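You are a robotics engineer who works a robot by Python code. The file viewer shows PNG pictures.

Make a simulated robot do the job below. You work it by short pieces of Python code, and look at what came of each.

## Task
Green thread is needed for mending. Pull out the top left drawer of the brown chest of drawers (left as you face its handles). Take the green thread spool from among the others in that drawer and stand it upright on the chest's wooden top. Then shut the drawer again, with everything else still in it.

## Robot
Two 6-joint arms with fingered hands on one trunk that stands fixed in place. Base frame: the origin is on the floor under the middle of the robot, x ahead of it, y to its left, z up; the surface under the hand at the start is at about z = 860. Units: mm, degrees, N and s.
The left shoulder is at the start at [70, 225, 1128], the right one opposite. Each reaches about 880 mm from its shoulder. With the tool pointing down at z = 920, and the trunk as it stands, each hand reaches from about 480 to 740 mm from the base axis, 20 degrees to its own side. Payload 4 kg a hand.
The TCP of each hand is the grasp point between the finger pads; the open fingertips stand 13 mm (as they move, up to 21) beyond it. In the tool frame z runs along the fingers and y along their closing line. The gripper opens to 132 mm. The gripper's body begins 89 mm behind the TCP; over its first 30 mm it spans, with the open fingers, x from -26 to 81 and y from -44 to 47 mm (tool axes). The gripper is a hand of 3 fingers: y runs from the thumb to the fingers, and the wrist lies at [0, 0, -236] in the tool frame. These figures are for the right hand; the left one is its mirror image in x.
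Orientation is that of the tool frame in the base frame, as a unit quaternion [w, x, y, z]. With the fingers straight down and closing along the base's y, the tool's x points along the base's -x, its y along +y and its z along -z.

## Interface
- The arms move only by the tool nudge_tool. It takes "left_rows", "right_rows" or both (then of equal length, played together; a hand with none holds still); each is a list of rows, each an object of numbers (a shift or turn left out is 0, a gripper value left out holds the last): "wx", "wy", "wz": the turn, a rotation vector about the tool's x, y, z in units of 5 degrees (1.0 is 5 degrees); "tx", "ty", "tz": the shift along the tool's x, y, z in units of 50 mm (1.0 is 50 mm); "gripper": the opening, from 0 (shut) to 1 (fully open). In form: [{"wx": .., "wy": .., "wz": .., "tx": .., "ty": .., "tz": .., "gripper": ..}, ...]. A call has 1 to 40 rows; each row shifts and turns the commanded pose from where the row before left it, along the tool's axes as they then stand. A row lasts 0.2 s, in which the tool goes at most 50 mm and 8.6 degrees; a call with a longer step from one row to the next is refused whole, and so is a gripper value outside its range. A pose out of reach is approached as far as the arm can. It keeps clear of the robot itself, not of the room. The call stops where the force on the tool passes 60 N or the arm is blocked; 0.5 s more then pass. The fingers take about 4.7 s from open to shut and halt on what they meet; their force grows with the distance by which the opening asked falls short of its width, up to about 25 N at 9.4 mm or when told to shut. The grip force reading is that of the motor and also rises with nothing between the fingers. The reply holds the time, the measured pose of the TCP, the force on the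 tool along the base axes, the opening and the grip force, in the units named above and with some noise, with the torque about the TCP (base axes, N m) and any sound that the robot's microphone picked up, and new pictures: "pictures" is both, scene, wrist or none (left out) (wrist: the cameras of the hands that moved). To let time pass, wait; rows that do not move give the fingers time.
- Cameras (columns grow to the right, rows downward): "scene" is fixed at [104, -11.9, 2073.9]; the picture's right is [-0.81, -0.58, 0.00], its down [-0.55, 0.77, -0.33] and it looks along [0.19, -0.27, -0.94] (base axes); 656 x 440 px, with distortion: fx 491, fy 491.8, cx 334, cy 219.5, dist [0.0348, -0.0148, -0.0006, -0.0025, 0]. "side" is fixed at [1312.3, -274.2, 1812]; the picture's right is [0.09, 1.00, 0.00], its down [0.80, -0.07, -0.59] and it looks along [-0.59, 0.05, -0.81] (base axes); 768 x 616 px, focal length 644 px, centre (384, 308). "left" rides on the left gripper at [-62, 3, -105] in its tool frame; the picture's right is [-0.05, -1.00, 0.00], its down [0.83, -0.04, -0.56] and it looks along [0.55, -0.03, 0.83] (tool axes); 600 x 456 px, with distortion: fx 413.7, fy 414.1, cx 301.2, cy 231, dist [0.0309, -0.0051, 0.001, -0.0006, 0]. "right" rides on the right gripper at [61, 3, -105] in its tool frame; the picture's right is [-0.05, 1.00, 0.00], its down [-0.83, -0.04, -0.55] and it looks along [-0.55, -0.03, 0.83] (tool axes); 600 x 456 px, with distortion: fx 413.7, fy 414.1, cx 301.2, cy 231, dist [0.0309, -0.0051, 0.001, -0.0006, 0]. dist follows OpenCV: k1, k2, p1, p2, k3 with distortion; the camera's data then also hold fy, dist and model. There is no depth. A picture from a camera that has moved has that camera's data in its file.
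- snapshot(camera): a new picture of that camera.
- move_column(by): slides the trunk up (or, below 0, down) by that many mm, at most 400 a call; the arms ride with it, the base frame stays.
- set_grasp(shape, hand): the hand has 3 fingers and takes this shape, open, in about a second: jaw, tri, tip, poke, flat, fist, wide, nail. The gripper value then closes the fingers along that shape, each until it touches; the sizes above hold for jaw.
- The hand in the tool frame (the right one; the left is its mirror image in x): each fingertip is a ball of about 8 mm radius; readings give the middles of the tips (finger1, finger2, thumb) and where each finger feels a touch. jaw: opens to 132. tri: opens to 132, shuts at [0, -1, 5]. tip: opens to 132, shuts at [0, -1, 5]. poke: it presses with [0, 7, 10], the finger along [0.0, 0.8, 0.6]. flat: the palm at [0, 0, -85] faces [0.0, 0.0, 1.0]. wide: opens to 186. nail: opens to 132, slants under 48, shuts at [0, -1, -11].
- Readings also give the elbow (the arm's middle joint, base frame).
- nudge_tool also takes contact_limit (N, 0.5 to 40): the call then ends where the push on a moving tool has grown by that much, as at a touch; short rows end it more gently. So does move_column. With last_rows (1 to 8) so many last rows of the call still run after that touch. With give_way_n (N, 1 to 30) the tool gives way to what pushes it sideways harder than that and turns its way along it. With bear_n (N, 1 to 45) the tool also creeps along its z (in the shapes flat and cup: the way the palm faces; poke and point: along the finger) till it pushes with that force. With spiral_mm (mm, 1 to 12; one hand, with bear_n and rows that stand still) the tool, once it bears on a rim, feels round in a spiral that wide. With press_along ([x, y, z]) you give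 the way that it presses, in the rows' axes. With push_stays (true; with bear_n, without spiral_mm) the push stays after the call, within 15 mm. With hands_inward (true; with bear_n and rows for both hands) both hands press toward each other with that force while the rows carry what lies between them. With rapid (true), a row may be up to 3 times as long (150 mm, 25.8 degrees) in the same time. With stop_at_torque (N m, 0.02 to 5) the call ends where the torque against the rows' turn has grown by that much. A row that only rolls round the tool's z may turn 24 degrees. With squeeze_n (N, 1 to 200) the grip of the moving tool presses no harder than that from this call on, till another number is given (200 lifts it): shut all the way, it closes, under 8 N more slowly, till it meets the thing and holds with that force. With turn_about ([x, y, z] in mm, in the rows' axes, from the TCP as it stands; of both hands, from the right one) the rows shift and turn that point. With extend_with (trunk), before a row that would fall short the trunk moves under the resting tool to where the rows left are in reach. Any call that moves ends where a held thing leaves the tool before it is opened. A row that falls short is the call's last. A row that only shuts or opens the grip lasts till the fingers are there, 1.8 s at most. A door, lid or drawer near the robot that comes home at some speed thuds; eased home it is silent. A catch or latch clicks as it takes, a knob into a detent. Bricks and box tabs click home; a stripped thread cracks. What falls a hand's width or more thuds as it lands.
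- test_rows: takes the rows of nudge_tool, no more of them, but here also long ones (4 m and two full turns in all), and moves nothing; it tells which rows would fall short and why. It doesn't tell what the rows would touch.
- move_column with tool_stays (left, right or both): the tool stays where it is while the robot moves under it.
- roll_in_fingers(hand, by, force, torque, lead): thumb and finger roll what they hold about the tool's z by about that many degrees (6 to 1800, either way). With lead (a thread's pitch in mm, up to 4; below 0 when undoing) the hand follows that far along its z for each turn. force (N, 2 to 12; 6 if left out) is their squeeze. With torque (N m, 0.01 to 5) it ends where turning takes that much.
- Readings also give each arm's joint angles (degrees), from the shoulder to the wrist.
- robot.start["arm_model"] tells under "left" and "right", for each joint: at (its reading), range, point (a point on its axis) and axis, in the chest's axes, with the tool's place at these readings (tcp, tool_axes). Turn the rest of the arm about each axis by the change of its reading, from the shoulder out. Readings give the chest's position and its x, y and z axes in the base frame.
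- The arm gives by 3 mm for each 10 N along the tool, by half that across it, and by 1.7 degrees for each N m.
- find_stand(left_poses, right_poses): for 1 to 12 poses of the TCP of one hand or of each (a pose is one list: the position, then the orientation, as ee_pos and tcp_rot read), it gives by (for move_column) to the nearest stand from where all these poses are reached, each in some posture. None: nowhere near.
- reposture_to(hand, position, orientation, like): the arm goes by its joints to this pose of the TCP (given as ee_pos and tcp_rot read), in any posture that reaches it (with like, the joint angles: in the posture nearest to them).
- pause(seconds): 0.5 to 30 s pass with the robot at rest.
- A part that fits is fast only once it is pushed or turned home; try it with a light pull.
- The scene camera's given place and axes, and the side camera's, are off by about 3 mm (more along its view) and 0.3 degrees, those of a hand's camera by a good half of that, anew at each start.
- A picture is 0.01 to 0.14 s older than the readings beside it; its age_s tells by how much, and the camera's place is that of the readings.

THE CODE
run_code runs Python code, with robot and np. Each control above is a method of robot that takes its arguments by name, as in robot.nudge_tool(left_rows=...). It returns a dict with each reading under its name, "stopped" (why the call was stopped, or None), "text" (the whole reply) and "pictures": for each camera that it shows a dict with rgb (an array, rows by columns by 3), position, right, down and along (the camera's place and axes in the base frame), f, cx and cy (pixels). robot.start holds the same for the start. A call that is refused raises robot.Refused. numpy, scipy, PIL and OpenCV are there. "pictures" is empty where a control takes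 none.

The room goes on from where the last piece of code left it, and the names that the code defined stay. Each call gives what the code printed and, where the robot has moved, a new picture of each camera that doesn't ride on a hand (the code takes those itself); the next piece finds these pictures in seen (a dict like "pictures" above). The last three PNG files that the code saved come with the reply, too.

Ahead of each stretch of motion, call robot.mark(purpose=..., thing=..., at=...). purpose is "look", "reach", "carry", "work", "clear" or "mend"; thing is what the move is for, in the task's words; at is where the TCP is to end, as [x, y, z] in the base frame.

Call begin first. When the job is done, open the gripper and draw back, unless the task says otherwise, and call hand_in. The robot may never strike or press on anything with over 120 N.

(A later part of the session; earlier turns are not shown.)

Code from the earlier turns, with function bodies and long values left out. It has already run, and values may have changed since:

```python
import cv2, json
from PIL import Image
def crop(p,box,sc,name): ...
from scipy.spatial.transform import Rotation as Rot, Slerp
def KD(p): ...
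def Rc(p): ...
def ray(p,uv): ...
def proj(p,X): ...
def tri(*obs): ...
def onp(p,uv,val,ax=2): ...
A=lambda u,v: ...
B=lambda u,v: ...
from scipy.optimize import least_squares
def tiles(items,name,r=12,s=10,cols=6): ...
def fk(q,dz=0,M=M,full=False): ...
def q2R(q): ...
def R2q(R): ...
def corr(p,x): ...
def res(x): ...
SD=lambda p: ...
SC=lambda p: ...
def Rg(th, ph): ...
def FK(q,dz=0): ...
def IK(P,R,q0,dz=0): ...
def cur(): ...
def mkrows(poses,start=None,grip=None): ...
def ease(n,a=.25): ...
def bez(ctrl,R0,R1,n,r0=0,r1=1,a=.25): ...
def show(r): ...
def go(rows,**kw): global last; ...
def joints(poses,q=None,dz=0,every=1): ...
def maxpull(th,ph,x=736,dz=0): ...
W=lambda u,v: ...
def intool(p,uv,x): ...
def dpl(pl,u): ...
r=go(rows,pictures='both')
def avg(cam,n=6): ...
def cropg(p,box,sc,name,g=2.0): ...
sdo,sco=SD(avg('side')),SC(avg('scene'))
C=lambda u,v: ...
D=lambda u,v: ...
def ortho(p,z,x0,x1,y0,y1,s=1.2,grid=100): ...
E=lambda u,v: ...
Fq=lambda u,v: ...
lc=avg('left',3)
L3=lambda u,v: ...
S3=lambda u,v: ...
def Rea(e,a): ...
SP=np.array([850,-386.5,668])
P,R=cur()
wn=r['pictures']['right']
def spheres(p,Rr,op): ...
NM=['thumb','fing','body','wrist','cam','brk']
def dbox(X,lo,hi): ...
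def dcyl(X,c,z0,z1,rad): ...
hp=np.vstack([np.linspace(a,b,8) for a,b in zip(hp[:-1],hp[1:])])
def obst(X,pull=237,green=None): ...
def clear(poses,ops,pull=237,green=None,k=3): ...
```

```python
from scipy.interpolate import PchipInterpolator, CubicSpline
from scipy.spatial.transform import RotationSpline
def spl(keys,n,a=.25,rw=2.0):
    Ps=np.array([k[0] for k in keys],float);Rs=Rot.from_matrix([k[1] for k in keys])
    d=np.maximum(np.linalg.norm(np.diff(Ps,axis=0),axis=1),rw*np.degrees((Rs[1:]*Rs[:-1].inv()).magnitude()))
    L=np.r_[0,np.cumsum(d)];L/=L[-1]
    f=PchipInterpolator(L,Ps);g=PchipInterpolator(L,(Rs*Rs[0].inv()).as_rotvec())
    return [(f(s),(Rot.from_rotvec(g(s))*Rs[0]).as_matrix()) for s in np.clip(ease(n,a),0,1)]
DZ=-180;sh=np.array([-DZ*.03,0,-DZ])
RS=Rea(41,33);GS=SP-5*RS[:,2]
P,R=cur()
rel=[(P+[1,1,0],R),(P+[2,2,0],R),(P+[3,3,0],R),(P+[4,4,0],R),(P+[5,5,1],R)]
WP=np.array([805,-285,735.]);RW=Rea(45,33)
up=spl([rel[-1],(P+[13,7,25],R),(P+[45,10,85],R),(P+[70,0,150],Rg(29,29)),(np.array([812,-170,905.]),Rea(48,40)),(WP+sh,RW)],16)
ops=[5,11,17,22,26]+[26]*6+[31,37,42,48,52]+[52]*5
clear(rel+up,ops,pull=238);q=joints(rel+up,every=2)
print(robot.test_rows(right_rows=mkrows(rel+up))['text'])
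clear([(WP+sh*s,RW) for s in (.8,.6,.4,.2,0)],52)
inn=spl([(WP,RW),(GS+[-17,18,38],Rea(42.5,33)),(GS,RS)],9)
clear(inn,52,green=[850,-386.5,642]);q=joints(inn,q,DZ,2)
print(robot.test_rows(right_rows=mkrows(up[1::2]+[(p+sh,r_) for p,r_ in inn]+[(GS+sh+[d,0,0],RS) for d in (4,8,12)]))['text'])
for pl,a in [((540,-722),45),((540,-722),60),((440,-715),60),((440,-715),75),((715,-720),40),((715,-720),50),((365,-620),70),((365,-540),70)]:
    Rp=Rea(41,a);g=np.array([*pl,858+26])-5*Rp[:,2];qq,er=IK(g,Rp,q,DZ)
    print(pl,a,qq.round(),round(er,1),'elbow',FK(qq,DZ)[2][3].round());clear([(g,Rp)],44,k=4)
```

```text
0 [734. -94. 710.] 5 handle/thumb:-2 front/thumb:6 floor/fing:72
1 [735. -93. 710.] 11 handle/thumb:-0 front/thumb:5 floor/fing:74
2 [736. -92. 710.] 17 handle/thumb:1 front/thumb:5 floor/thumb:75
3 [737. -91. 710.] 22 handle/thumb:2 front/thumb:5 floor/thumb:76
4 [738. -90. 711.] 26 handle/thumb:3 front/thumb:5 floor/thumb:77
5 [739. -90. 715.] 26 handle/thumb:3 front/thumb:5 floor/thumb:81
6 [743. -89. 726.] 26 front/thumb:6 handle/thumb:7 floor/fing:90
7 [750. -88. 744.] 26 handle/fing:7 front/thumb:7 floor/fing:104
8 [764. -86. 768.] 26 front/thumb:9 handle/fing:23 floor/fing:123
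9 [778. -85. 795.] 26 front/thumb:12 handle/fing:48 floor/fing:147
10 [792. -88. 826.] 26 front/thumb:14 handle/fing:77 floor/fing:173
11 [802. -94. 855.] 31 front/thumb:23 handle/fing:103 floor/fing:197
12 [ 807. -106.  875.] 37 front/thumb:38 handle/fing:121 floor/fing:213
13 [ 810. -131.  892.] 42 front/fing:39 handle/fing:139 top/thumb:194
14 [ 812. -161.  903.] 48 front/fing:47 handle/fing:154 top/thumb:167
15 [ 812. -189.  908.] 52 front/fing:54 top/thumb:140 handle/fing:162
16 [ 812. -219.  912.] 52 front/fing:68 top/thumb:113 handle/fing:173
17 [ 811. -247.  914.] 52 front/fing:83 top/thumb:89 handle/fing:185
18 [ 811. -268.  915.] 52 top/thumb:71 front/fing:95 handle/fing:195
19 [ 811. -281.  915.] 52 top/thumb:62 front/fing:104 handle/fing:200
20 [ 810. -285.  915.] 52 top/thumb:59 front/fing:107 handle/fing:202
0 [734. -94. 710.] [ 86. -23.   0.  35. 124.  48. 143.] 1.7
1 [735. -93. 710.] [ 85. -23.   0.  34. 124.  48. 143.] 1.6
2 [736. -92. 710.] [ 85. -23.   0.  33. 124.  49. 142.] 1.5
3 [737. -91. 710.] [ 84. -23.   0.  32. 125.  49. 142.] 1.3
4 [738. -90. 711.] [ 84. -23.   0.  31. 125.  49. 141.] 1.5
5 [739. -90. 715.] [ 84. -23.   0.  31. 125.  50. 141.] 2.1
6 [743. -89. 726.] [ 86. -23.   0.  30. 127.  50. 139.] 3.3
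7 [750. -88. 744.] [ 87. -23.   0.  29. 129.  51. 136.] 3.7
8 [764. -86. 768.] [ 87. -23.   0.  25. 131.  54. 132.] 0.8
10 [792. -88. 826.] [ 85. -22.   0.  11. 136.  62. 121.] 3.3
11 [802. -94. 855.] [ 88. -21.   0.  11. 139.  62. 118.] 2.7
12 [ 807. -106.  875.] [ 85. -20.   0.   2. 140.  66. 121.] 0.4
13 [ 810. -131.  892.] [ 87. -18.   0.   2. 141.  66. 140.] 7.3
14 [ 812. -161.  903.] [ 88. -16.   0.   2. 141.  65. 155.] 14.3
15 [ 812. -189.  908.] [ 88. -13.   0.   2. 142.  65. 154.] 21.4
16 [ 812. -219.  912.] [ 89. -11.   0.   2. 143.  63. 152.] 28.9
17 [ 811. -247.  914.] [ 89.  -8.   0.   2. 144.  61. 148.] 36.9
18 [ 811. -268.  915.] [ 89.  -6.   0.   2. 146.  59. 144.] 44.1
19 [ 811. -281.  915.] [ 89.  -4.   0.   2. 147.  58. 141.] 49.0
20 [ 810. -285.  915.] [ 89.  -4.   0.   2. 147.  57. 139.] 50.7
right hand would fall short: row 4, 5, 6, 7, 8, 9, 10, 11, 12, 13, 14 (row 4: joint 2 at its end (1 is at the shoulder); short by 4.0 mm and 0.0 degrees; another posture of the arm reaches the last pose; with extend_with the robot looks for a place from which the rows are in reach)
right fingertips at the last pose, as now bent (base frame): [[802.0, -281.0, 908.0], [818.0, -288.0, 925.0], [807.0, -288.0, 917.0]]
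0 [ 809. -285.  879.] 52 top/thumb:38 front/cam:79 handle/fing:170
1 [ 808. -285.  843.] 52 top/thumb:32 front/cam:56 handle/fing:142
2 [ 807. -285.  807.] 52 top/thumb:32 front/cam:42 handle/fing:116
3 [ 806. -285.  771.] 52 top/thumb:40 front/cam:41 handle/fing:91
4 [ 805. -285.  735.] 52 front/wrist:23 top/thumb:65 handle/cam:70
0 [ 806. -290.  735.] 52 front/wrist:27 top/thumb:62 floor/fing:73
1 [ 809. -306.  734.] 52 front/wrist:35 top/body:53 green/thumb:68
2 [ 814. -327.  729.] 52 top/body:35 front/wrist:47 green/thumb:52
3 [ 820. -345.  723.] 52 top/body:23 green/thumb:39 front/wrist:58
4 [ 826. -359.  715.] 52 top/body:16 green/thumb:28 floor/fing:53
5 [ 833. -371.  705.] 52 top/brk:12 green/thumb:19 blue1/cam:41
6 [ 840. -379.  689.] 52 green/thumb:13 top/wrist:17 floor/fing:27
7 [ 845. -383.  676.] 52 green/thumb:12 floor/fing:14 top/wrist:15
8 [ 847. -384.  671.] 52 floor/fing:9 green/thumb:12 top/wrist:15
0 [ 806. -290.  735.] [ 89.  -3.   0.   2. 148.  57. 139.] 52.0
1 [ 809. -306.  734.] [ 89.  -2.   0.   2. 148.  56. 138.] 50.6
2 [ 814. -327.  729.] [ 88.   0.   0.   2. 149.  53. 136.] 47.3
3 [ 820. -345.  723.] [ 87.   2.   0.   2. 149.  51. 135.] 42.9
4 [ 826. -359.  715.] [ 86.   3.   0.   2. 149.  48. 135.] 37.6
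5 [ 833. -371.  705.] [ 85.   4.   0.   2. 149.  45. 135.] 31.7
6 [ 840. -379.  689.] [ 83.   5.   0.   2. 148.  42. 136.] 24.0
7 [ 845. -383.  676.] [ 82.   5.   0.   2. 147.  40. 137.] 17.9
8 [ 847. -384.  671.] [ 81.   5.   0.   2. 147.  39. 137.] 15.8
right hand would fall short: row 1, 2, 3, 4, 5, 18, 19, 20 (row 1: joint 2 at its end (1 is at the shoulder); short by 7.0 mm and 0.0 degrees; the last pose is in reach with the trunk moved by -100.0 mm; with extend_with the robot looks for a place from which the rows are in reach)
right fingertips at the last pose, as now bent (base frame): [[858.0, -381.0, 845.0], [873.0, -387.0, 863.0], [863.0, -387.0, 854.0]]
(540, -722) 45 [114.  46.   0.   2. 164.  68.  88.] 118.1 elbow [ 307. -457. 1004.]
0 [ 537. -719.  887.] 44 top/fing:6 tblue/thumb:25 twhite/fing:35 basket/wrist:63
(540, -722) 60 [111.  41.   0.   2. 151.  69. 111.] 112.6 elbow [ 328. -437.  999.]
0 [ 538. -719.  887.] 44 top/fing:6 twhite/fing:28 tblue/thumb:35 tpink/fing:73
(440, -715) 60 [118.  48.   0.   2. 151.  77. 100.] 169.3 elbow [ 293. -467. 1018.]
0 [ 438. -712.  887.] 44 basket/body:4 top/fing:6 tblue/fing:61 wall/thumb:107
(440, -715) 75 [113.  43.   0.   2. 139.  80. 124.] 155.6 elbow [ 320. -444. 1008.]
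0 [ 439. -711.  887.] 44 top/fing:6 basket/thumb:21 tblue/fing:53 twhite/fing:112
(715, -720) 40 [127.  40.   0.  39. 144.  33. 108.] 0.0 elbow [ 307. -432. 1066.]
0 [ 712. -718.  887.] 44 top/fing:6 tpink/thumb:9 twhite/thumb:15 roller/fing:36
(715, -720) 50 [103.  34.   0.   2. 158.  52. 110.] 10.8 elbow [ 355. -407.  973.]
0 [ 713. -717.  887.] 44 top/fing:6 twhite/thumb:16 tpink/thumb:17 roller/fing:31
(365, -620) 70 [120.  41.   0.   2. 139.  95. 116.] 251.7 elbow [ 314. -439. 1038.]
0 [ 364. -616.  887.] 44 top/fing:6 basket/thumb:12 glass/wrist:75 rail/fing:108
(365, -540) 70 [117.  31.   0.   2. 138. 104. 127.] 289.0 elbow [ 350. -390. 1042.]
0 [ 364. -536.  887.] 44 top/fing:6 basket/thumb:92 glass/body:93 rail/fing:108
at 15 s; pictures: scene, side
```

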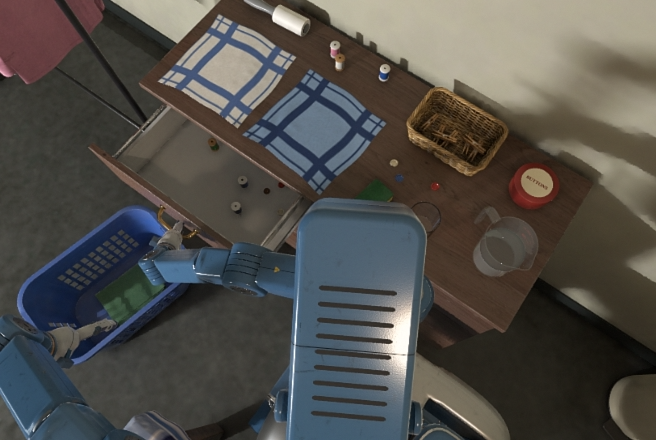

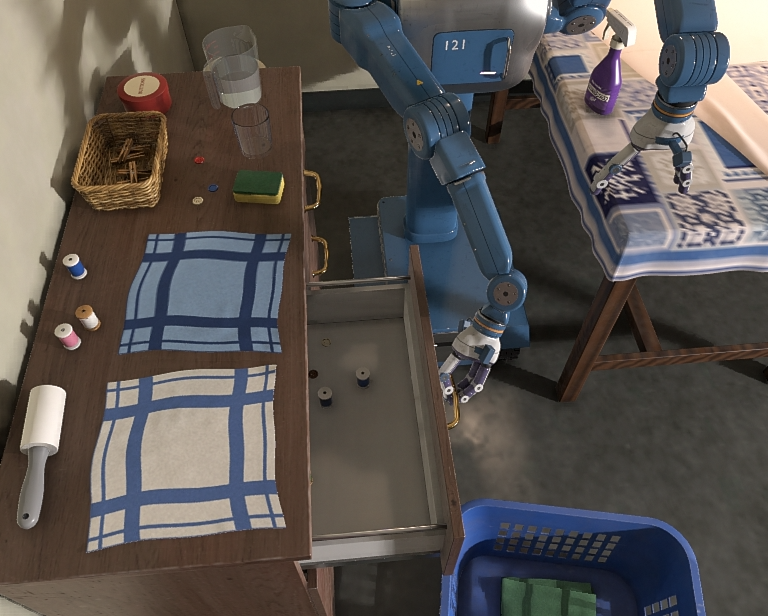

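```python
_IK=IK
def IK(P,R,q0,dz=0):
    q0=np.array(q0,float);q0[3]=max(q0[3],40);return _IK(P,R,q0,dz)
_ob=obst
def obst(X,pull=237,green=None):
    o=_ob(X,pull,green);o['carcass']=dbox(X,[-140,-840,815],[1036,-387,840]);return o
qs=[100,6,0,40,120,25,165]
for e,a in [(41,33),(40,35),(39,37),(41,36),(42,34)]:
  for dz in (-180,-200):
    Rr=Rea(e,a);g=SP+[0,0,2]-5*Rr[:,2];qq,er=IK(g,Rr,qs,dz);s_=np.array([-dz*.03,0,-dz])
    print(e,a,dz,qq.round(),round(er,1),robot.test_rows(right_rows=mkrows([(np.array([780,-200,800.]),R),(g+s_+[-17,18,30],Rr)]+[(g+s_+[d,0,0],Rr) for d in (-8,-4,0,4,8,12)]))['text'][:100].split('\n')[0]);clear([(g,Rr)],48,k=4)
rel=[(P+np.array([4,4,.5])*s,Rg(30.2-2*s,28)) for s in (.2,.4,.6,.8,1)]
WP=np.array([808,-295,730.]);RW=Rea(45,31)
up=spl([rel[-1],(P+[11,7,25],Rg(27,28.5)),(P+[35,9,85],Rg(25.5,29)),(P+[55,2,150],Rg(25,30)),(np.array([805,-170,903.]),Rea(49,35)),(WP+sh,RW)],16)
clear(rel+up,ops,pull=238);q=joints(rel+up,every=2)
print(robot.test_rows(right_rows=mkrows(rel+up))['text'])
for pl,a in [((540,-722),45),((540,-722),60),((470,-715),60),((450,-715),70),((365,-540),60),((365,-540),80)]:
  for dz in (DZ,0):
    Rp=Rea(41,a);g=np.array([*pl,858+26])-5*Rp[:,2];qq,er=IK(g,Rp,[140,40,0,80,120,30,130],dz)
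    print(pl,a,dz,qq.round(),round(er,1),'elbow',FK(qq,dz)[2][3].round())
```

```text
41 33 -180 [100.   6.   0.  39. 122.  24. 164.] 0.0 right hand would fall short: row 6, 7, 8 (row 6: the arm is stretched; short by 4.0 mm and 0.0 degre
0 [ 847. -384.  673.] 48 floor/fing:11 top/wrist:15 blue1/cam:25 carcass/brk:36
41 33 -200 [103.   6.   0.  41. 122.  25. 163.] 0.0 right hand would fall short: row 7, 8 (row 7: the arm is stretched; short by 4.0 mm and 0.0 degrees;
0 [ 847. -384.  673.] 48 floor/fing:11 top/wrist:15 blue1/cam:25 carcass/brk:36
40 35 -180 [ 99.   5.   0.  38. 119.  26. 168.] 0.0 right hand would fall short: row 6, 7, 8 (row 6: the arm is stretched; short by 5.0 mm and 0.0 degre
0 [ 847. -384.  673.] 48 floor/fing:11 top/wrist:22 blue1/cam:29 carcass/brk:39
40 35 -200 [102.   5.   0.  41. 119.  27. 167.] 0.0 right hand would fall short: row 7, 8 (row 7: the arm is stretched; short by 5.0 mm and 0.0 degrees;
0 [ 847. -384.  673.] 48 floor/fing:11 top/wrist:22 blue1/cam:29 carcass/brk:39
39 37 -180 [ 98.   5.   0.  37. 117.  28. 172.] 0.0 right hand would fall short: row 6, 7, 8 (row 6: the arm is stretched; short by 7.0 mm and 0.0 degre
0 [ 847. -384.  673.] 48 floor/fing:11 top/wrist:28 blue1/cam:33 carcass/brk:42
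39 37 -200 [101.   5.   0.  40. 117.  29. 171.] 0.0 right hand would fall short: row 6, 7, 8 (row 6: the arm is stretched; short by 4.0 mm and 0.0 degre
0 [ 847. -384.  673.] 48 floor/fing:11 top/wrist:28 blue1/cam:33 carcass/brk:42
41 36 -180 [ 98.   5.   0.  36. 123.  28. 164.] 0.0 right hand would fall short: row 5, 6, 7, 8 (row 5: the arm is stretched; short by 4.0 mm and 0.0 de
0 [ 847. -384.  673.] 48 floor/fing:11 top/wrist:22 blue1/cam:32 carcass/brk:38
41 36 -200 [101.   5.   0.  38. 124.  29. 163.] 0.0 right hand would fall short: row 6, 7, 8 (row 6: joint 3 at its end (1 is at the shoulder); short by
0 [ 847. -384.  673.] 48 floor/fing:11 top/wrist:22 blue1/cam:32 carcass/brk:38
42 34 -180 [ 99.   6.   0.  37. 126.  26. 160.] 0.0 right hand would fall short: row 5, 6, 7, 8 (row 5: the arm is stretched; short by 3.0 mm and 0.0 de
0 [ 847. -384.  673.] 48 floor/fing:11 top/wrist:15 blue1/cam:29 carcass/brk:35
42 34 -200 [102.   6.   0.  39. 127.  27. 159.] 0.0 right hand would fall short: row 6, 7, 8 (row 6: the arm is stretched; short by 4.0 mm and 0.0 degre
0 [ 847. -384.  673.] 48 floor/fing:11 top/wrist:15 blue1/cam:29 carcass/brk:35
0 [734. -94. 710.] 5 handle/thumb:-1 front/thumb:5 floor/fing:72
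1 [735. -94. 710.] 11 handle/thumb:0 front/thumb:4 floor/fing:74
2 [736. -93. 710.] 17 handle/thumb:2 front/thumb:3 floor/thumb:75
3 [736. -92. 710.] 22 front/thumb:2 handle/thumb:3 floor/thumb:75
4 [737. -91. 710.] 26 front/thumb:2 handle/thumb:4 floor/thumb:75
5 [738. -91. 714.] 26 front/thumb:2 handle/thumb:4 floor/thumb:79
6 [741. -89. 725.] 26 front/thumb:3 handle/thumb:6 floor/thumb:90
7 [747. -88. 744.] 26 front/thumb:4 handle/fing:8 floor/fing:105
8 [758. -87. 769.] 26 front/thumb:4 handle/fing:25 floor/fing:125
9 [769. -86. 798.] 26 front/thumb:7 handle/fing:51 floor/fing:150
10 [779. -88. 830.] 26 front/thumb:13 handle/fing:81 floor/fing:178
11 [788. -93. 858.] 31 front/thumb:24 handle/fing:107 floor/fing:202
12 [ 795. -108.  878.] 37 front/thumb:39 handle/fing:126 top/thumb:214
13 [ 801. -139.  895.] 42 front/fing:40 handle/fing:143 top/thumb:186
14 [ 805. -171.  903.] 48 front/fing:48 handle/fing:154 top/thumb:157
15 [ 808. -200.  906.] 52 front/fing:54 top/thumb:128 carcass/thumb:161
16 [ 811. -230.  908.] 52 front/fing:70 top/thumb:100 carcass/thumb:134
17 [ 813. -258.  909.] 52 top/thumb:76 front/fing:85 carcass/thumb:111
18 [ 813. -278.  910.] 52 top/thumb:60 carcass/thumb:94 front/fing:99
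19 [ 813. -291.  910.] 52 top/thumb:51 carcass/thumb:85 front/fing:108
20 [ 813. -295.  910.] 52 top/thumb:48 carcass/thumb:82 front/fing:110
0 [734. -94. 710.] [ 87. -23.   0.  36. 124.  47. 144.] 2.0
1 [735. -94. 710.] [ 87. -23.   0.  36. 124.  47. 144.] 1.4
2 [736. -93. 710.] [ 87. -23.   0.  36. 124.  46. 144.] 0.9
4 [737. -91. 710.] [ 87. -23.   0.  36. 125.  46. 144.] 0.0
6 [741. -89. 725.] [ 90. -23.   0.  38. 127.  45. 143.] 1.7
7 [747. -88. 744.] [ 92. -23.   0.  40. 129.  44. 141.] 2.5
8 [758. -87. 769.] [ 95. -23.   0.  40. 133.  45. 138.] 1.0
10 [779. -88. 830.] [101. -22.   0.  39. 139.  47. 131.] 0.0
12 [ 795. -108.  878.] [107. -21.   0.  42. 143.  46. 136.] 0.0
14 [ 805. -171.  903.] [112. -15.   0.  50. 139.  40. 168.] 0.0
16 [ 811. -230.  908.] [115.  -9.   0.  56. 132.  34. 170.] 0.0
18 [ 813. -278.  910.] [116.  -4.   0.  60. 125.  28. 171.] 0.0
20 [ 813. -295.  910.] [117.  -2.   0.  62. 122.  26. 171.] 0.0
every row is in reach
right fingertips at the last pose, as now bent (base frame): [[805.0, -292.0, 903.0], [821.0, -298.0, 920.0], [810.0, -299.0, 912.0]]
(540, -722) 45 -180 [170.  66.   0.  80.  79.  50. 142.] 34.5 elbow [ 144. -519. 1071.]
(540, -722) 45 0 [167.  90.   0.  87.  45.  47. 156.] 13.7 elbow [ 121. -548. 1119.]
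(540, -722) 60 -180 [170.  64.   0.  85.  70.  59. 163.] 7.5 elbow [ 145. -515. 1079.]
(540, -722) 60 0 [170.  93.   0.  92.  38.  60. 170.] 15.0 elbow [ 118. -548. 1106.]
(470, -715) 60 -180 [170.  63.   0.  86.  70.  66. 164.] 65.0 elbow [ 146. -514. 1082.]
(470, -715) 60 0 [169.  92.   0.  95.  37.  67. 172.] 41.6 elbow [ 118. -548. 1107.]
(450, -715) 70 -180 [170.  63.   0.  88.  69.  73. 172.] 58.4 elbow [ 146. -512. 1085.]
(450, -715) 70 0 [170.  92.   0.  93.  40.  73. 172.] 45.5 elbow [ 119. -548. 1107.]
(365, -540) 60 -180 [170.  43.   0. 106.  93.  76. 172.] 161.5 elbow [ 163. -447. 1170.]
(365, -540) 60 0 [169. 122.   0. 138.   3. 115. 172.] 77.0 elbow [  86. -499.  953.]
(365, -540) 80 -180 [170.  42.   0.  97. 100.  85. 172.] 157.2 elbow [ 164. -442. 1175.]
(365, -540) 80 0 [170. 134.   0. 132. -13. 115. 172.] 69.0 elbow [  78. -457.  900.]
at 15 s; pictures: scene, side
```

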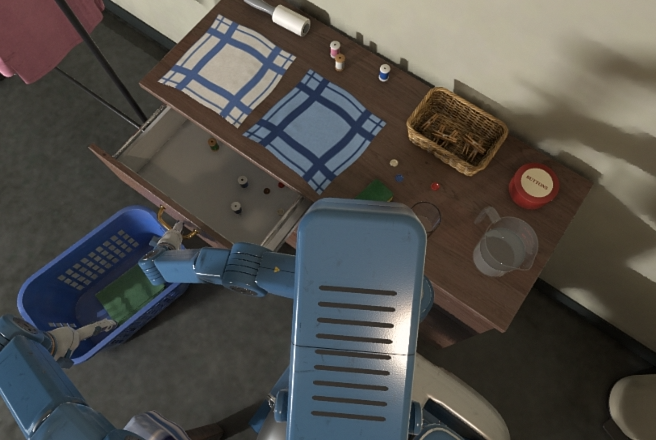

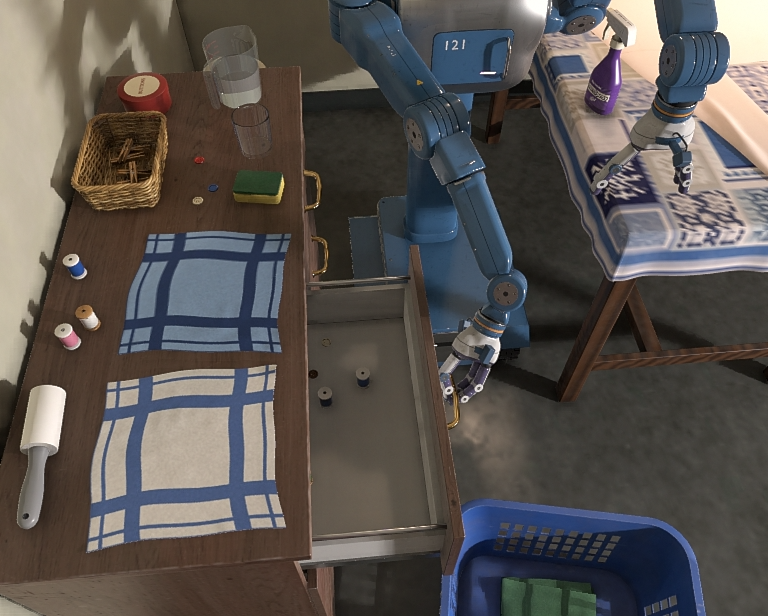

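```python
DZ=-220;sh=np.array([-DZ*.03,0,-DZ])
SP=np.array([850,-386.5,669]);RS=Rea(40,33);GS=SP-5*RS[:,2]
WP=np.array([815,-298,718.]);RW=Rea(45,30)
up=spl([rel[-1],(P+[11,7,25],Rg(27,28.5)),(P+[35,9,85],Rg(25.5,29)),(P+[55,2,150],Rg(25,30)),(np.array([808,-170,912.]),Rea(49,35)),(WP+sh,RW)],16)
q=joints(up[6:],every=2)
inn=spl([(WP,RW),(GS+[-14,16,33],Rea(41.5,33)),(GS,RS)],9)
clear([(WP+sh*s,RW) for s in (.7,.6,.5,.4,.2,0)],50)
clear(inn,50,green=[850,-386.5,642]);q=joints(inn,q,DZ,2)
print(robot.test_rows(right_rows=mkrows(rel+up+[(p+sh,r_) for p,r_ in inn]+[(GS+sh+[d,0,0],RS) for d in (4,8,12,16)]))['text'])
for pl,a in [((705,-705),42),((708,-712),48),((712,-715),52),((550,-720),58)]:
    Rp=Rea(40,a);g=np.array([*pl,858+27])-5*Rp[:,2];qq,er=IK(g,Rp,[140,40,0,80,120,30,130],0)
    print(pl,a,qq.round(),round(er,1),'elbow',FK(qq,0)[2][3].round());clear([(g,Rp)],44,k=4)
    car=spl([(np.array([842,-305,915.]),Rea(40,27)),(g+[20,70,45],Rp),(g,Rp)],10)
    print(robot.test_rows(right_rows=mkrows(rel+up+car))['text'].split('\n')[0])
```

```text
0 [789. -94. 861.] [104. -22.   0.  39. 142.  48. 128.] 0.0
2 [ 803. -142.  901.] [111. -18.   0.  46. 142.  43. 157.] 0.0
4 [ 813. -202.  922.] [115. -12.   0.  52. 138.  38. 166.] 0.0
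6 [ 819. -260.  935.] [117.  -6.   0.  56. 133.  32. 164.] 0.0
8 [ 821. -294.  938.] [118.  -2.   0.  59. 129.  28. 162.] 0.0
9 [ 822. -298.  938.] [119.  -1.   0.  60. 128.  27. 162.] 0.0
0 [ 820. -298.  872.] 50 top/thumb:24 carcass/thumb:57 front/fing:87
1 [ 819. -298.  850.] 50 top/thumb:18 carcass/thumb:50 front/cam:76
2 [ 818. -298.  828.] 50 top/thumb:16 carcass/thumb:46 front/cam:66
3 [ 818. -298.  806.] 50 top/thumb:16 carcass/thumb:44 front/cam:61
4 [ 816. -298.  762.] 50 top/thumb:34 carcass/thumb:48 front/wrist:56
5 [ 815. -298.  718.] 50 front/wrist:26 floor/fing:56 blue2/cam:60
0 [ 816. -303.  718.] 50 front/wrist:29 floor/fing:56 green/thumb:57
1 [ 818. -316.  717.] 50 front/wrist:37 top/body:47 green/thumb:47
2 [ 821. -335.  715.] 50 top/body:34 green/thumb:35 front/wrist:48
3 [ 826. -350.  712.] 50 top/body:25 green/thumb:27 carcass/body:41
4 [ 830. -363.  708.] 50 top/brk:17 green/thumb:21 carcass/body:33
5 [ 835. -373.  702.] 50 top/brk:15 green/thumb:16 carcass/body:30
6 [ 841. -380.  688.] 50 green/thumb:12 top/wrist:18 floor/fing:26
7 [ 845. -384.  676.] 50 green/thumb:11 floor/fing:14 top/wrist:17
8 [ 847. -384.  672.] 50 floor/fing:10 green/thumb:11 top/wrist:17
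0 [ 816. -303.  718.] [119.  -1.   0.  60. 127.  27. 163.] 0.0
2 [ 821. -335.  715.] [117.   2.   0.  58. 123.  27. 165.] 0.0
4 [ 830. -363.  708.] [114.   4.   0.  54. 121.  26. 165.] 0.0
6 [ 841. -380.  688.] [109.   6.   0.  48. 120.  25. 165.] 0.0
8 [ 847. -384.  672.] [105.   6.   0.  44. 120.  25. 165.] 0.0
right hand would fall short: row 33, 34 (row 33: the arm is stretched; short by 6.0 mm and 0.0 degrees; no clear posture reaches the last pose from here; with extend_with the robot looks for a place from which the rows are in reach)
right fingertips at the last pose, as now bent (base frame): [[863.0, -381.0, 886.0], [878.0, -387.0, 904.0], [868.0, -387.0, 895.0]]
(705, -705) 42 [114.  41.   0.  53. 106.  12. 153.] 0.0 elbow [ 327. -438. 1193.]
0 [ 702. -702.  888.] 44 top/fing:7 twhite/thumb:12 tpink/thumb:23 carcass/fing:28
right hand would fall short: row 25, 26 (row 25: joint 6 at its end (1 is at the shoulder); short by 49.0 mm and 3.0 degrees; another posture of the arm reaches the last pose; with extend_with the robot looks for a place from which the rows are in reach)
(708, -712) 48 [111.  39.   0.  48. 111.  17. 156.] 0.0 elbow [ 339. -427. 1181.]
0 [ 705. -709.  888.] 44 top/fing:7 twhite/thumb:13 tpink/thumb:21 carcass/fing:28
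right hand would fall short: row 25, 26 (row 25: joint 6 at its end (1 is at the shoulder); short by 49.0 mm and 4.0 degrees; another posture of the arm reaches the last pose; with extend_with the robot looks for a place from which the rows are in reach)
(712, -715) 52 [107.  37.   0.  43. 116.  21. 156.] 0.0 elbow [ 349. -418. 1169.]
0 [ 710. -712.  888.] 44 top/fing:7 twhite/thumb:17 tpink/thumb:23 carcass/fing:28
right hand would fall short: row 25 (row 25: joint 6 at its end (1 is at the shoulder); short by 31.0 mm and 3.0 degrees; another posture of the arm reaches the last pose; with extend_with the robot looks for a place from which the rows are in reach)
(550, -720) 58 [167.  89.   0.  92.  38.  56. 172.] 18.3 elbow [ 122. -548. 1122.]
0 [ 548. -717.  888.] 44 top/fing:7 twhite/fing:22 carcass/fing:28 tblue/thumb:39
right hand would fall short: row 23, 24, 25, 26, 27, 28, 29, 30, 31 (row 23: joint 6 at its end (1 is at the shoulder); short by 40.0 mm and 4.0 degrees; another posture of the arm reaches the last pose; with extend_with the robot looks for a place from which the rows are in reach)
at 15 s; pictures: scene, side
```

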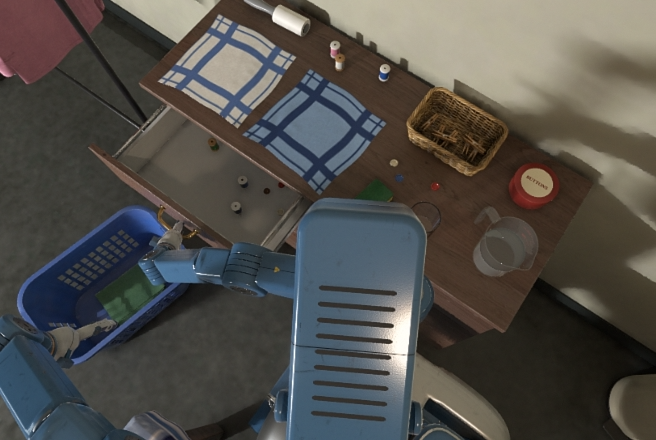

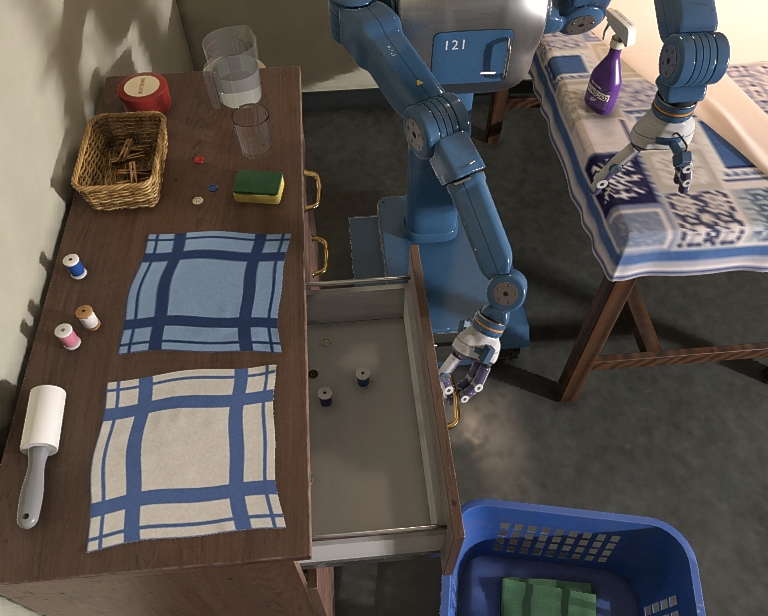

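```python
HOUT=(P.copy(),R.copy())
robot.mark(purpose='clear',thing='top left drawer handle',at=up[6][0].round().tolist())
rows=mkrows(rel+up,grip=[26/132]*11+[50/132]*10)
print(max(np.hypot(np.hypot(x['tx'],x['ty']),x['tz']) for x in rows),max(np.hypot(np.hypot(x['wx'],x['wy']),x['wz']) for x in rows)*5)
r=go(rows[:5],pictures='wrist');crop(r['pictures']['right'],(0,0,600,456),2,'a.png')
```

```text
0.7204746340715285 20.278657921466277
time_s: 16.9
right_ee_pos: [736.3, -91.0, 713.9]
right_tcp_rot: [0.237, -0.06, 0.939, -0.241]
right_ft_force: [-0.4, 0.0, 0.7]
right_wrist_torque: [0.0, -0.01, 0.03]
right_opening: 26.3
right_grasp_force: 0.1
right_shape: jaw
right_fingertips: [[11.7, 21.6, 4.6], [-12.3, 20.7, 4.8], [0.6, -21.9, 4.2]]
right_joint angles: [87.9, -23.3, 0.0, 37.6, 124.0, 45.7, 145.2]
right_elbow: [364.7, -96.2, 1085.6]
right joints allow a turn about the tool's z of: [30.0, -310.0]
trunk travel left (down, up): [-661.0, 179.0]
chest position: [22.2, -0.9, 1127.9]
chest axes: [[0.9998, -0.0001, -0.0191], [0.0001, 1.0, 0.0], [0.0191, 0.0, 0.9998]]
at 17 s; pictures: scene, side, a.png
```

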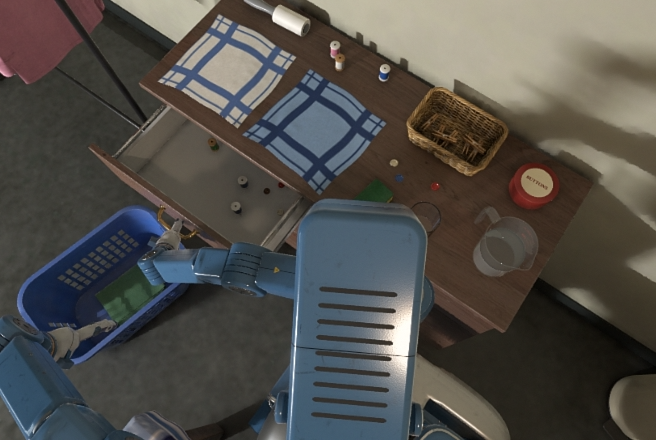

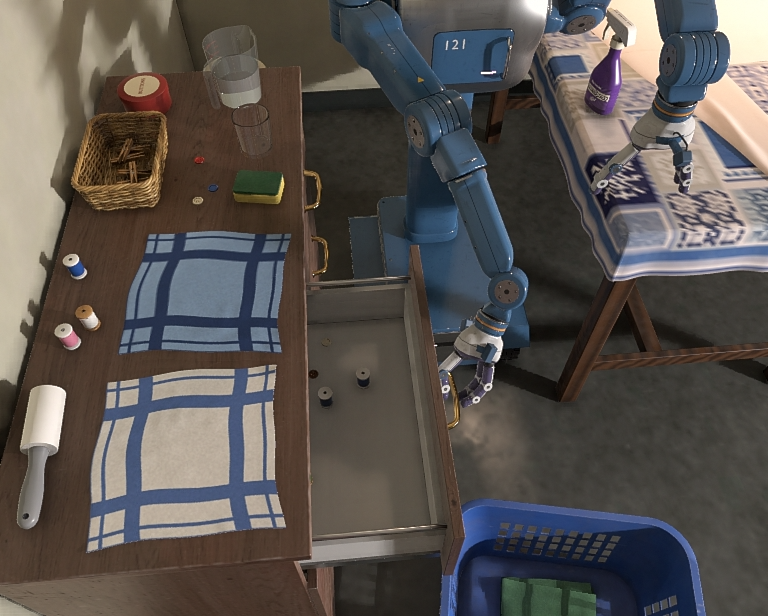

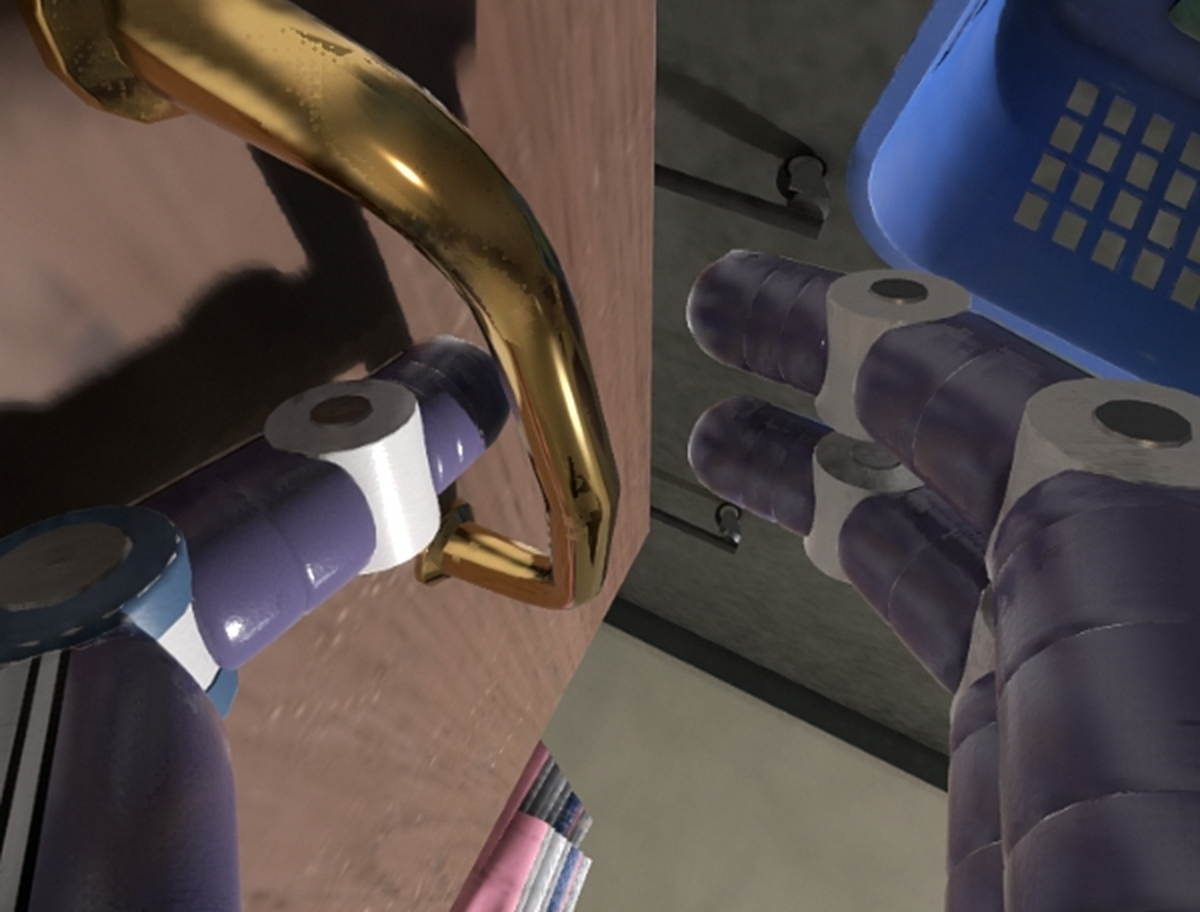

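```python
def spl(keys,n,a=.25,rw=4.0):
    Ps=np.array([k[0] for k in keys],float);Rs=Rot.from_matrix([k[1] for k in keys])
    d=np.hypot(np.linalg.norm(np.diff(Ps,axis=0),axis=1),rw*np.degrees((Rs[1:]*Rs[:-1].inv()).magnitude()))
    L=np.r_[0,np.cumsum(d)];L/=L[-1]
    f=PchipInterpolator(L,Ps);g=PchipInterpolator(L,(Rs*Rs[0].inv()).as_rotvec())
    t=np.linspace(0,1,500);A_=np.r_[0,np.cumsum(np.hypot(np.linalg.norm(np.diff(f(t),axis=0),axis=1),rw*np.degrees(np.linalg.norm(np.diff(g(t),axis=0),axis=1))))]
    ss=np.interp(ease(n,a),A_/A_[-1],t)
    return [(f(s),(Rot.from_rotvec(g(s))*Rs[0]).as_matrix()) for s in ss]
def mid(Ra,Rb,s): return Slerp([0,1],Rot.from_matrix([Ra,Rb]))(s).as_matrix()
def lim(rows): return max(np.linalg.norm([x.get(k,0) for k in('tx','ty','tz')]) for x in rows)*50,max(np.linalg.norm([x.get(k,0) for k in('wx','wy','wz')]) for x in rows)*5
up=spl([cur(),(P+[11,7,27],Rg(27,28.5)),(P+[35,9,85],Rg(25.5,29)),(P+[55,2,150],Rg(25,30)),(np.array([808,-170,915.]),mid(Rg(25,30),RW,.5)),(WP+sh,RW)],17)
rows=mkrows(up,grip=[26/132]*6+[50/132]*11);print(lim(rows))
t=robot.test_rows(right_rows=rows)['text'];print(t)
clear(up,[26]*6+[31,37,42,48]+[50]*7,pull=238,k=2);joints(up,every=2)
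if t.startswith('every') and lim(rows)[1]<8.5:
    robot.mark(purpose='reach',thing='green thread spool',at=GS.round().tolist())
    r=go(rows,pictures='wrist');w2=r['pictures']['right'];cropg(w2,(0,0,600,456),2,'a.png',1.3)
```

```text
(np.float64(34.29127536620884), np.float64(5.813666805866468))
every row is in reach
right fingertips at the last pose, as now bent (base frame): [[828.0, -278.0, 923.0], [843.0, -287.0, 940.0], [814.0, -320.0, 932.0]]
0 [737. -90. 717.] 26 front/thumb:3 handle/thumb:4
1 [741. -89. 728.] 26 front/thumb:3 handle/thumb:8
2 [748. -88. 747.] 26 front/thumb:4 handle/fing:10
3 [759. -87. 773.] 26 front/thumb:4 handle/fing:28
4 [772. -87. 805.] 26 front/thumb:8 handle/fing:58
5 [781. -89. 837.] 26 front/thumb:14 handle/fing:88
6 [791. -97. 869.] 31 front/thumb:32 handle/fing:117
7 [ 798. -115.  888.] 37 front/fing:42 handle/fing:134
8 [ 802. -137.  901.] 42 front/fing:42 handle/fing:145
9 [ 806. -159.  911.] 48 front/fing:48 handle/fing:154
10 [ 810. -185.  920.] 50 front/fing:58 top/thumb:146
11 [ 814. -212.  927.] 50 front/fing:74 top/thumb:125
12 [ 817. -241.  933.] 50 front/fing:92 top/thumb:104
13 [ 819. -266.  936.] 50 top/thumb:89 front/fing:109
14 [ 821. -283.  938.] 50 top/thumb:79 carcass/thumb:112
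15 [ 821. -294.  938.] 50 top/thumb:73 carcass/thumb:105
16 [ 822. -298.  938.] 50 top/thumb:72 carcass/thumb:103
0 [737. -90. 717.] [ 88. -23.   0.  37. 125.  46. 144.] 2.9
1 [741. -89. 728.] [ 90. -23.   0.  39. 127.  45. 143.] 3.0
2 [748. -88. 747.] [ 93. -23.   0.  40. 130.  44. 141.] 2.6
4 [772. -87. 805.] [ 98. -23.   0.  39. 137.  46. 134.] 0.0
6 [791. -97. 869.] [105. -21.   0.  40. 142.  47. 128.] 0.0
8 [ 802. -137.  901.] [112. -18.   0.  48. 142.  42. 136.] 0.0
10 [ 810. -185.  920.] [116. -13.   0.  54. 139.  36. 147.] 0.0
12 [ 817. -241.  933.] [118.  -7.   0.  58. 134.  31. 155.] 0.0
14 [ 821. -283.  938.] [119.  -3.   0.  59. 130.  28. 161.] 0.0
16 [ 822. -298.  938.] [119.  -1.   0.  60. 128.  27. 162.] 0.0
time_s: 21.3
right_ee_pos: [822.9, -298.3, 933.7]
right_tcp_rot: [0.369, 0.236, 0.894, -0.092]
right_ft_force: [0.0, 0.0, -0.2]
right_wrist_torque: [0.0, 0.01, -0.01]
right_opening: 49.7
right_grasp_force: 0.0
right_shape: jaw
right_fingertips: [[12.1, 33.0, 5.6], [-11.6, 32.4, 5.6], [-0.1, -34.6, 4.1]]
right_joint angles: [118.2, -0.7, 0.0, 59.3, 128.9, 26.1, 160.9]
right_elbow: [369.4, -222.8, 1250.9]
right joints allow a turn about the tool's z of: [10.0, -320.0]
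trunk travel left (down, up): [-661.0, 179.0]
chest position: [22.2, -1.0, 1127.9]
chest axes: [[0.9998, -0.0001, -0.0192], [0.0001, 1.0, 0.0], [0.0192, 0.0, 0.9998]]
at 21 s; pictures: scene, side, a.png
```

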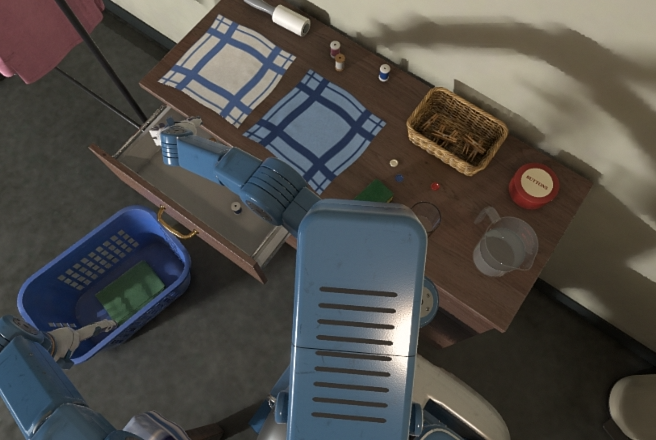

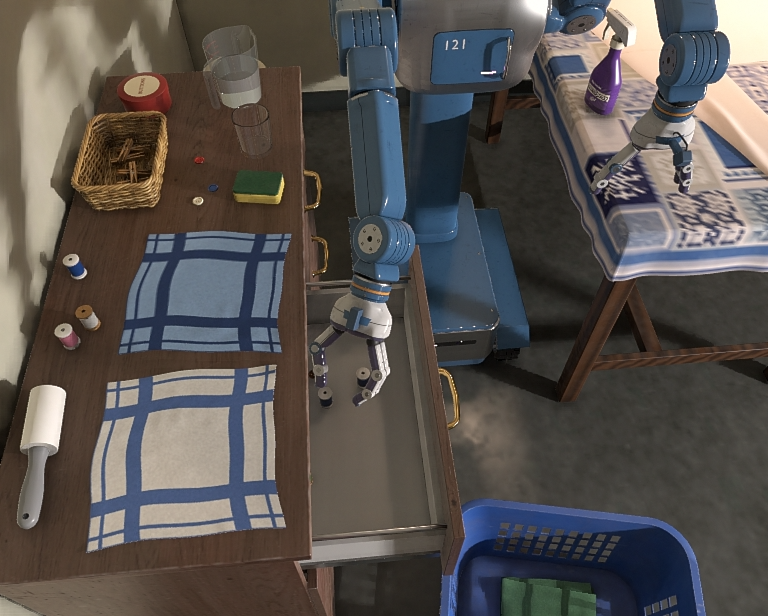

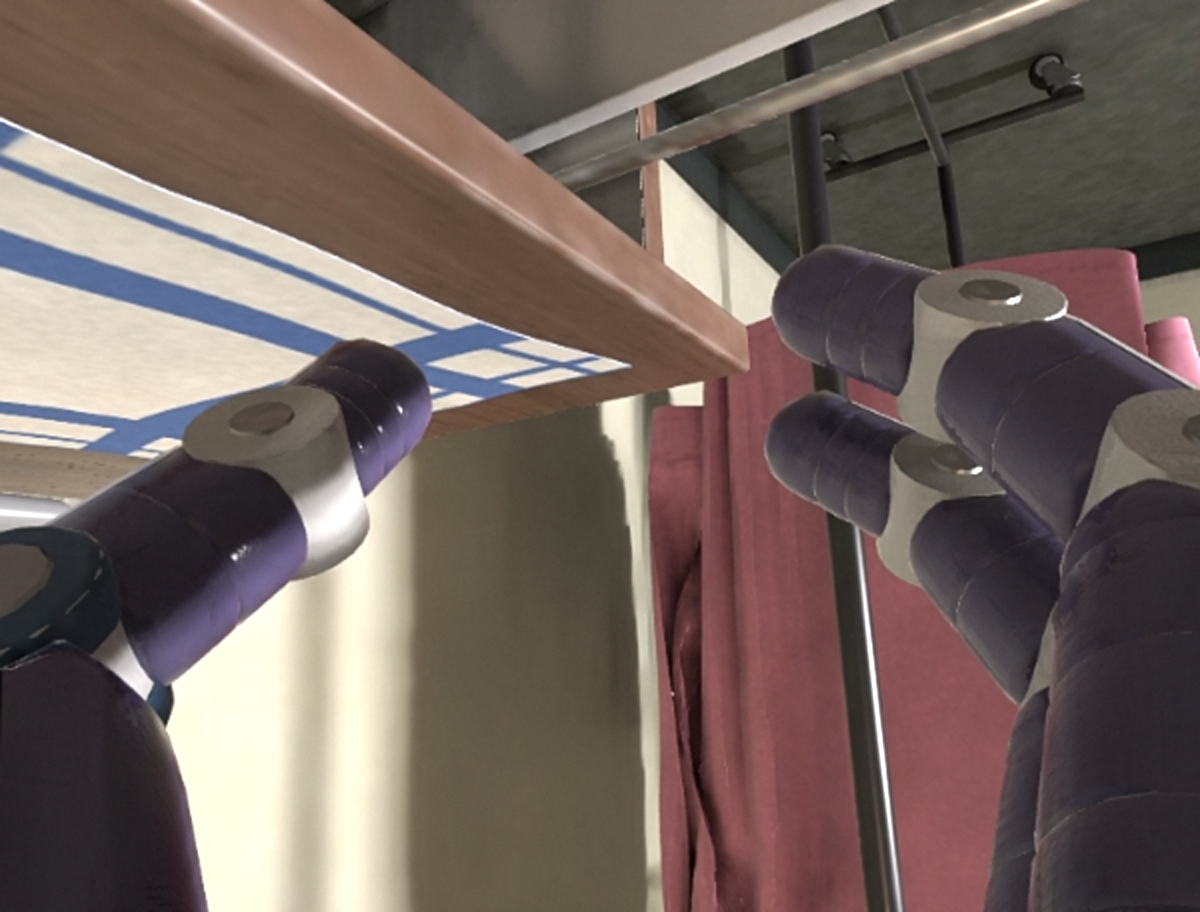

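```python
last=robot.move_column(by=-220);print(last['text'])
w3=avg('right',3);cropg(w3,(0,0,600,456),2,'a.png',1.5)
```

```text
time_s: 24.6
left_ee_pos: [546.3, 226.1, 835.6]
left_tcp_rot: [-0.002, 0.0, 1.0, 0.0]
left_ft_force: [-0.1, -0.4, 1.2]
left_wrist_torque: [0.03, -0.01, -0.02]
left_opening: 131.8
left_grasp_force: 0.1
left_shape: jaw
left_fingertips: [[-11.4, 74.4, 5.3], [12.6, 73.7, 5.3], [0.1, -74.8, 4.2]]
left_joint angles: [156.3, 0.0, 0.0, 91.8, 0.0, -63.7, 90.0]
left_elbow: [226.1, 226.3, 1190.1]
right_ee_pos: [822.5, -298.1, 715.9]
right_tcp_rot: [0.37, 0.236, 0.894, -0.093]
right_ft_force: [-0.5, -0.4, 0.2]
right_wrist_torque: [0.01, -0.03, -0.01]
right_opening: 49.7
right_grasp_force: 0.1
right_shape: jaw
right_fingertips: [[12.1, 33.0, 5.6], [-11.6, 32.4, 5.6], [-0.1, -34.6, 4.1]]
right_joint angles: [117.3, -0.8, 0.0, 57.6, 129.9, 26.7, 159.8]
right_elbow: [368.6, -224.3, 1031.9]
trunk travel left (down, up): [-441.0, 399.0]
chest position: [16.9, 0.1, 908.5]
chest axes: [[0.9998, 0.0, -0.0192], [0.0, 1.0, 0.0], [0.0192, 0.0, 0.9998]]
at 25 s; pictures: scene, side, a.png
```

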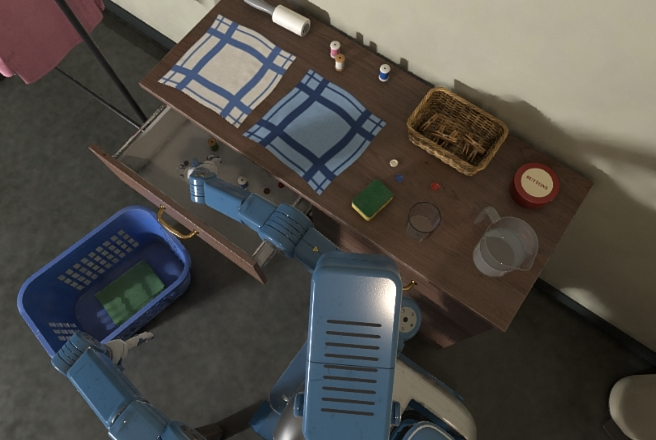

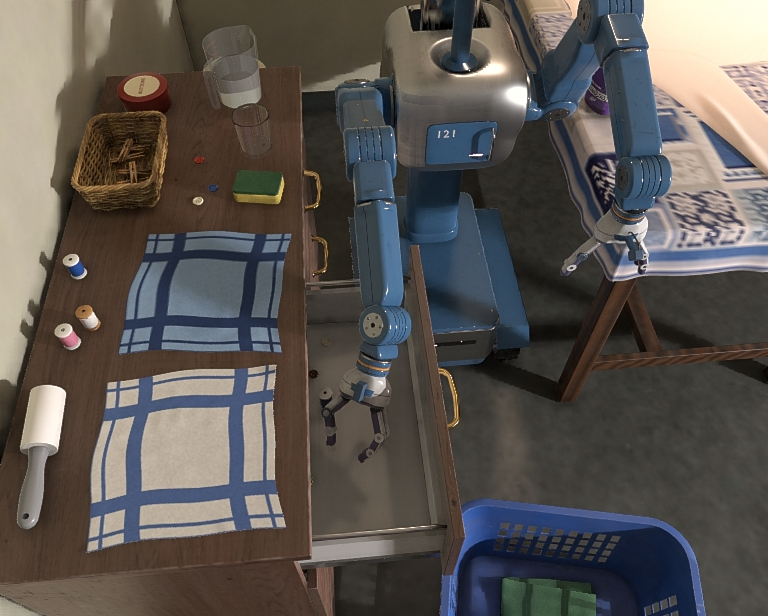

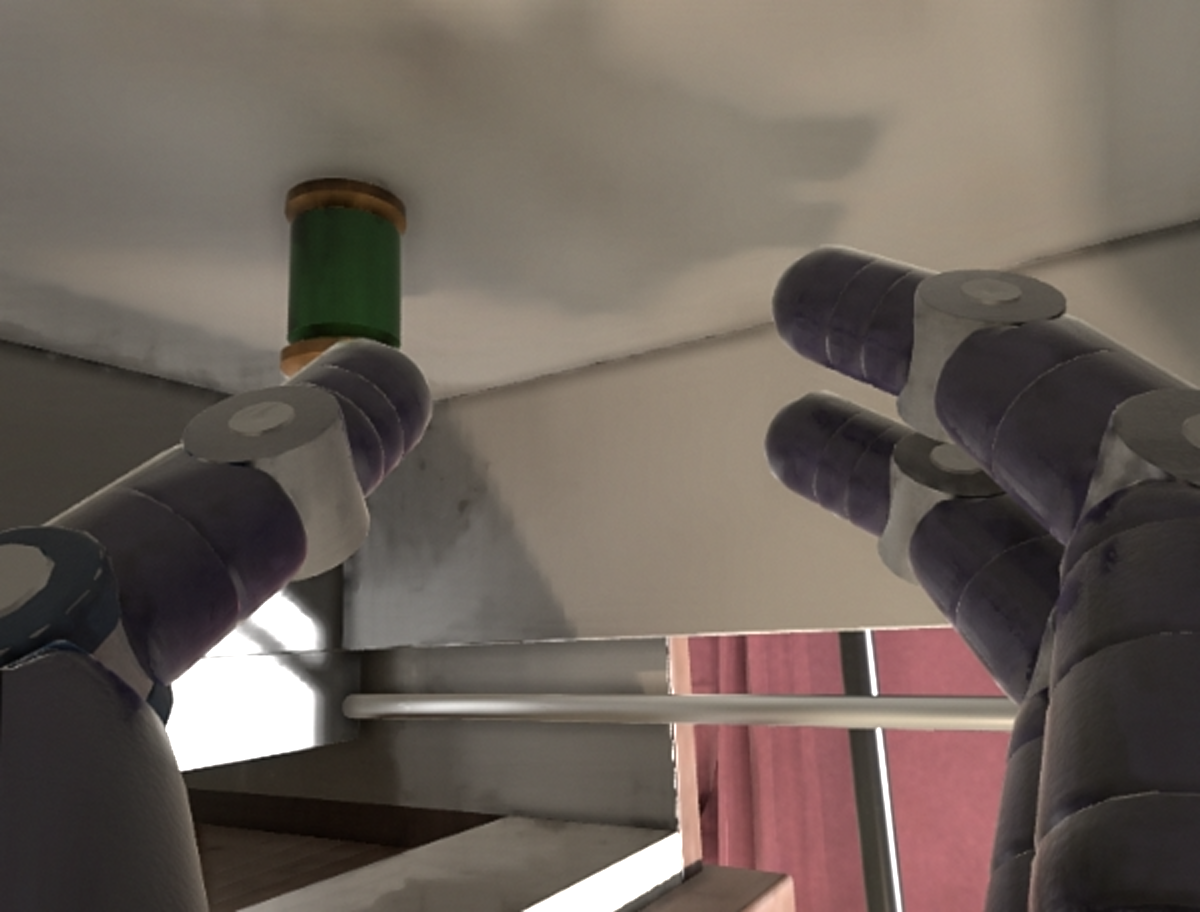

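```python
sc3=SC(avg('scene',4))
cropg(sc3,(190,125,300,225),10,'a.png');cropg(w3,(125,75,225,205),8,'b.png',2.2)
print('bottom flange centre',tri((w3,W(346,208)),(sco,C(250,226))))
print('rail bottom',onp(w3,W(680,830),1018,0))
def cyl_pts(c,z0,z1,rad,n=72):
    t=np.linspace(0,2*np.pi,n);return np.vstack([np.c_[c[0]+rad*np.cos(t),c[1]+rad*np.sin(t),np.full(n,z)] for z in (z0,z1)])
def f(v):
    x,y,z0,rad,h=v
    b=proj(w3,cyl_pts((x,y),z0,z0+3.5,rad));t=proj(w3,cyl_pts((x,y),z0+h-3.5,z0+h,rad))
    return [b[:,0].min()-W(285,0)[0],b[:,0].max()-W(407,0)[0],b[:,1].min()-W(0,178)[1],t[:,0].min()-W(280,0)[0],t[:,1].min()-W(0,337)[1],*((proj(sco,[x,y,z0+h])[0]-C(219,166))*1.5)]
s=least_squares(f,[850,-386,642,14,44]);print(s.x,s.fun)
```

```text
bottom flange centre (array([ 852.75, -388.81,  638.3 ]), [0.3, 0.3])
rail bottom [1018.   -390.64  819.16]
[ 851.95 -387.86  639.11   14.42   42.48] [-0.1   0.01 -0.    0.11  0.01  0.1   0.01]
at 25 s; pictures: a.png, b.png
```

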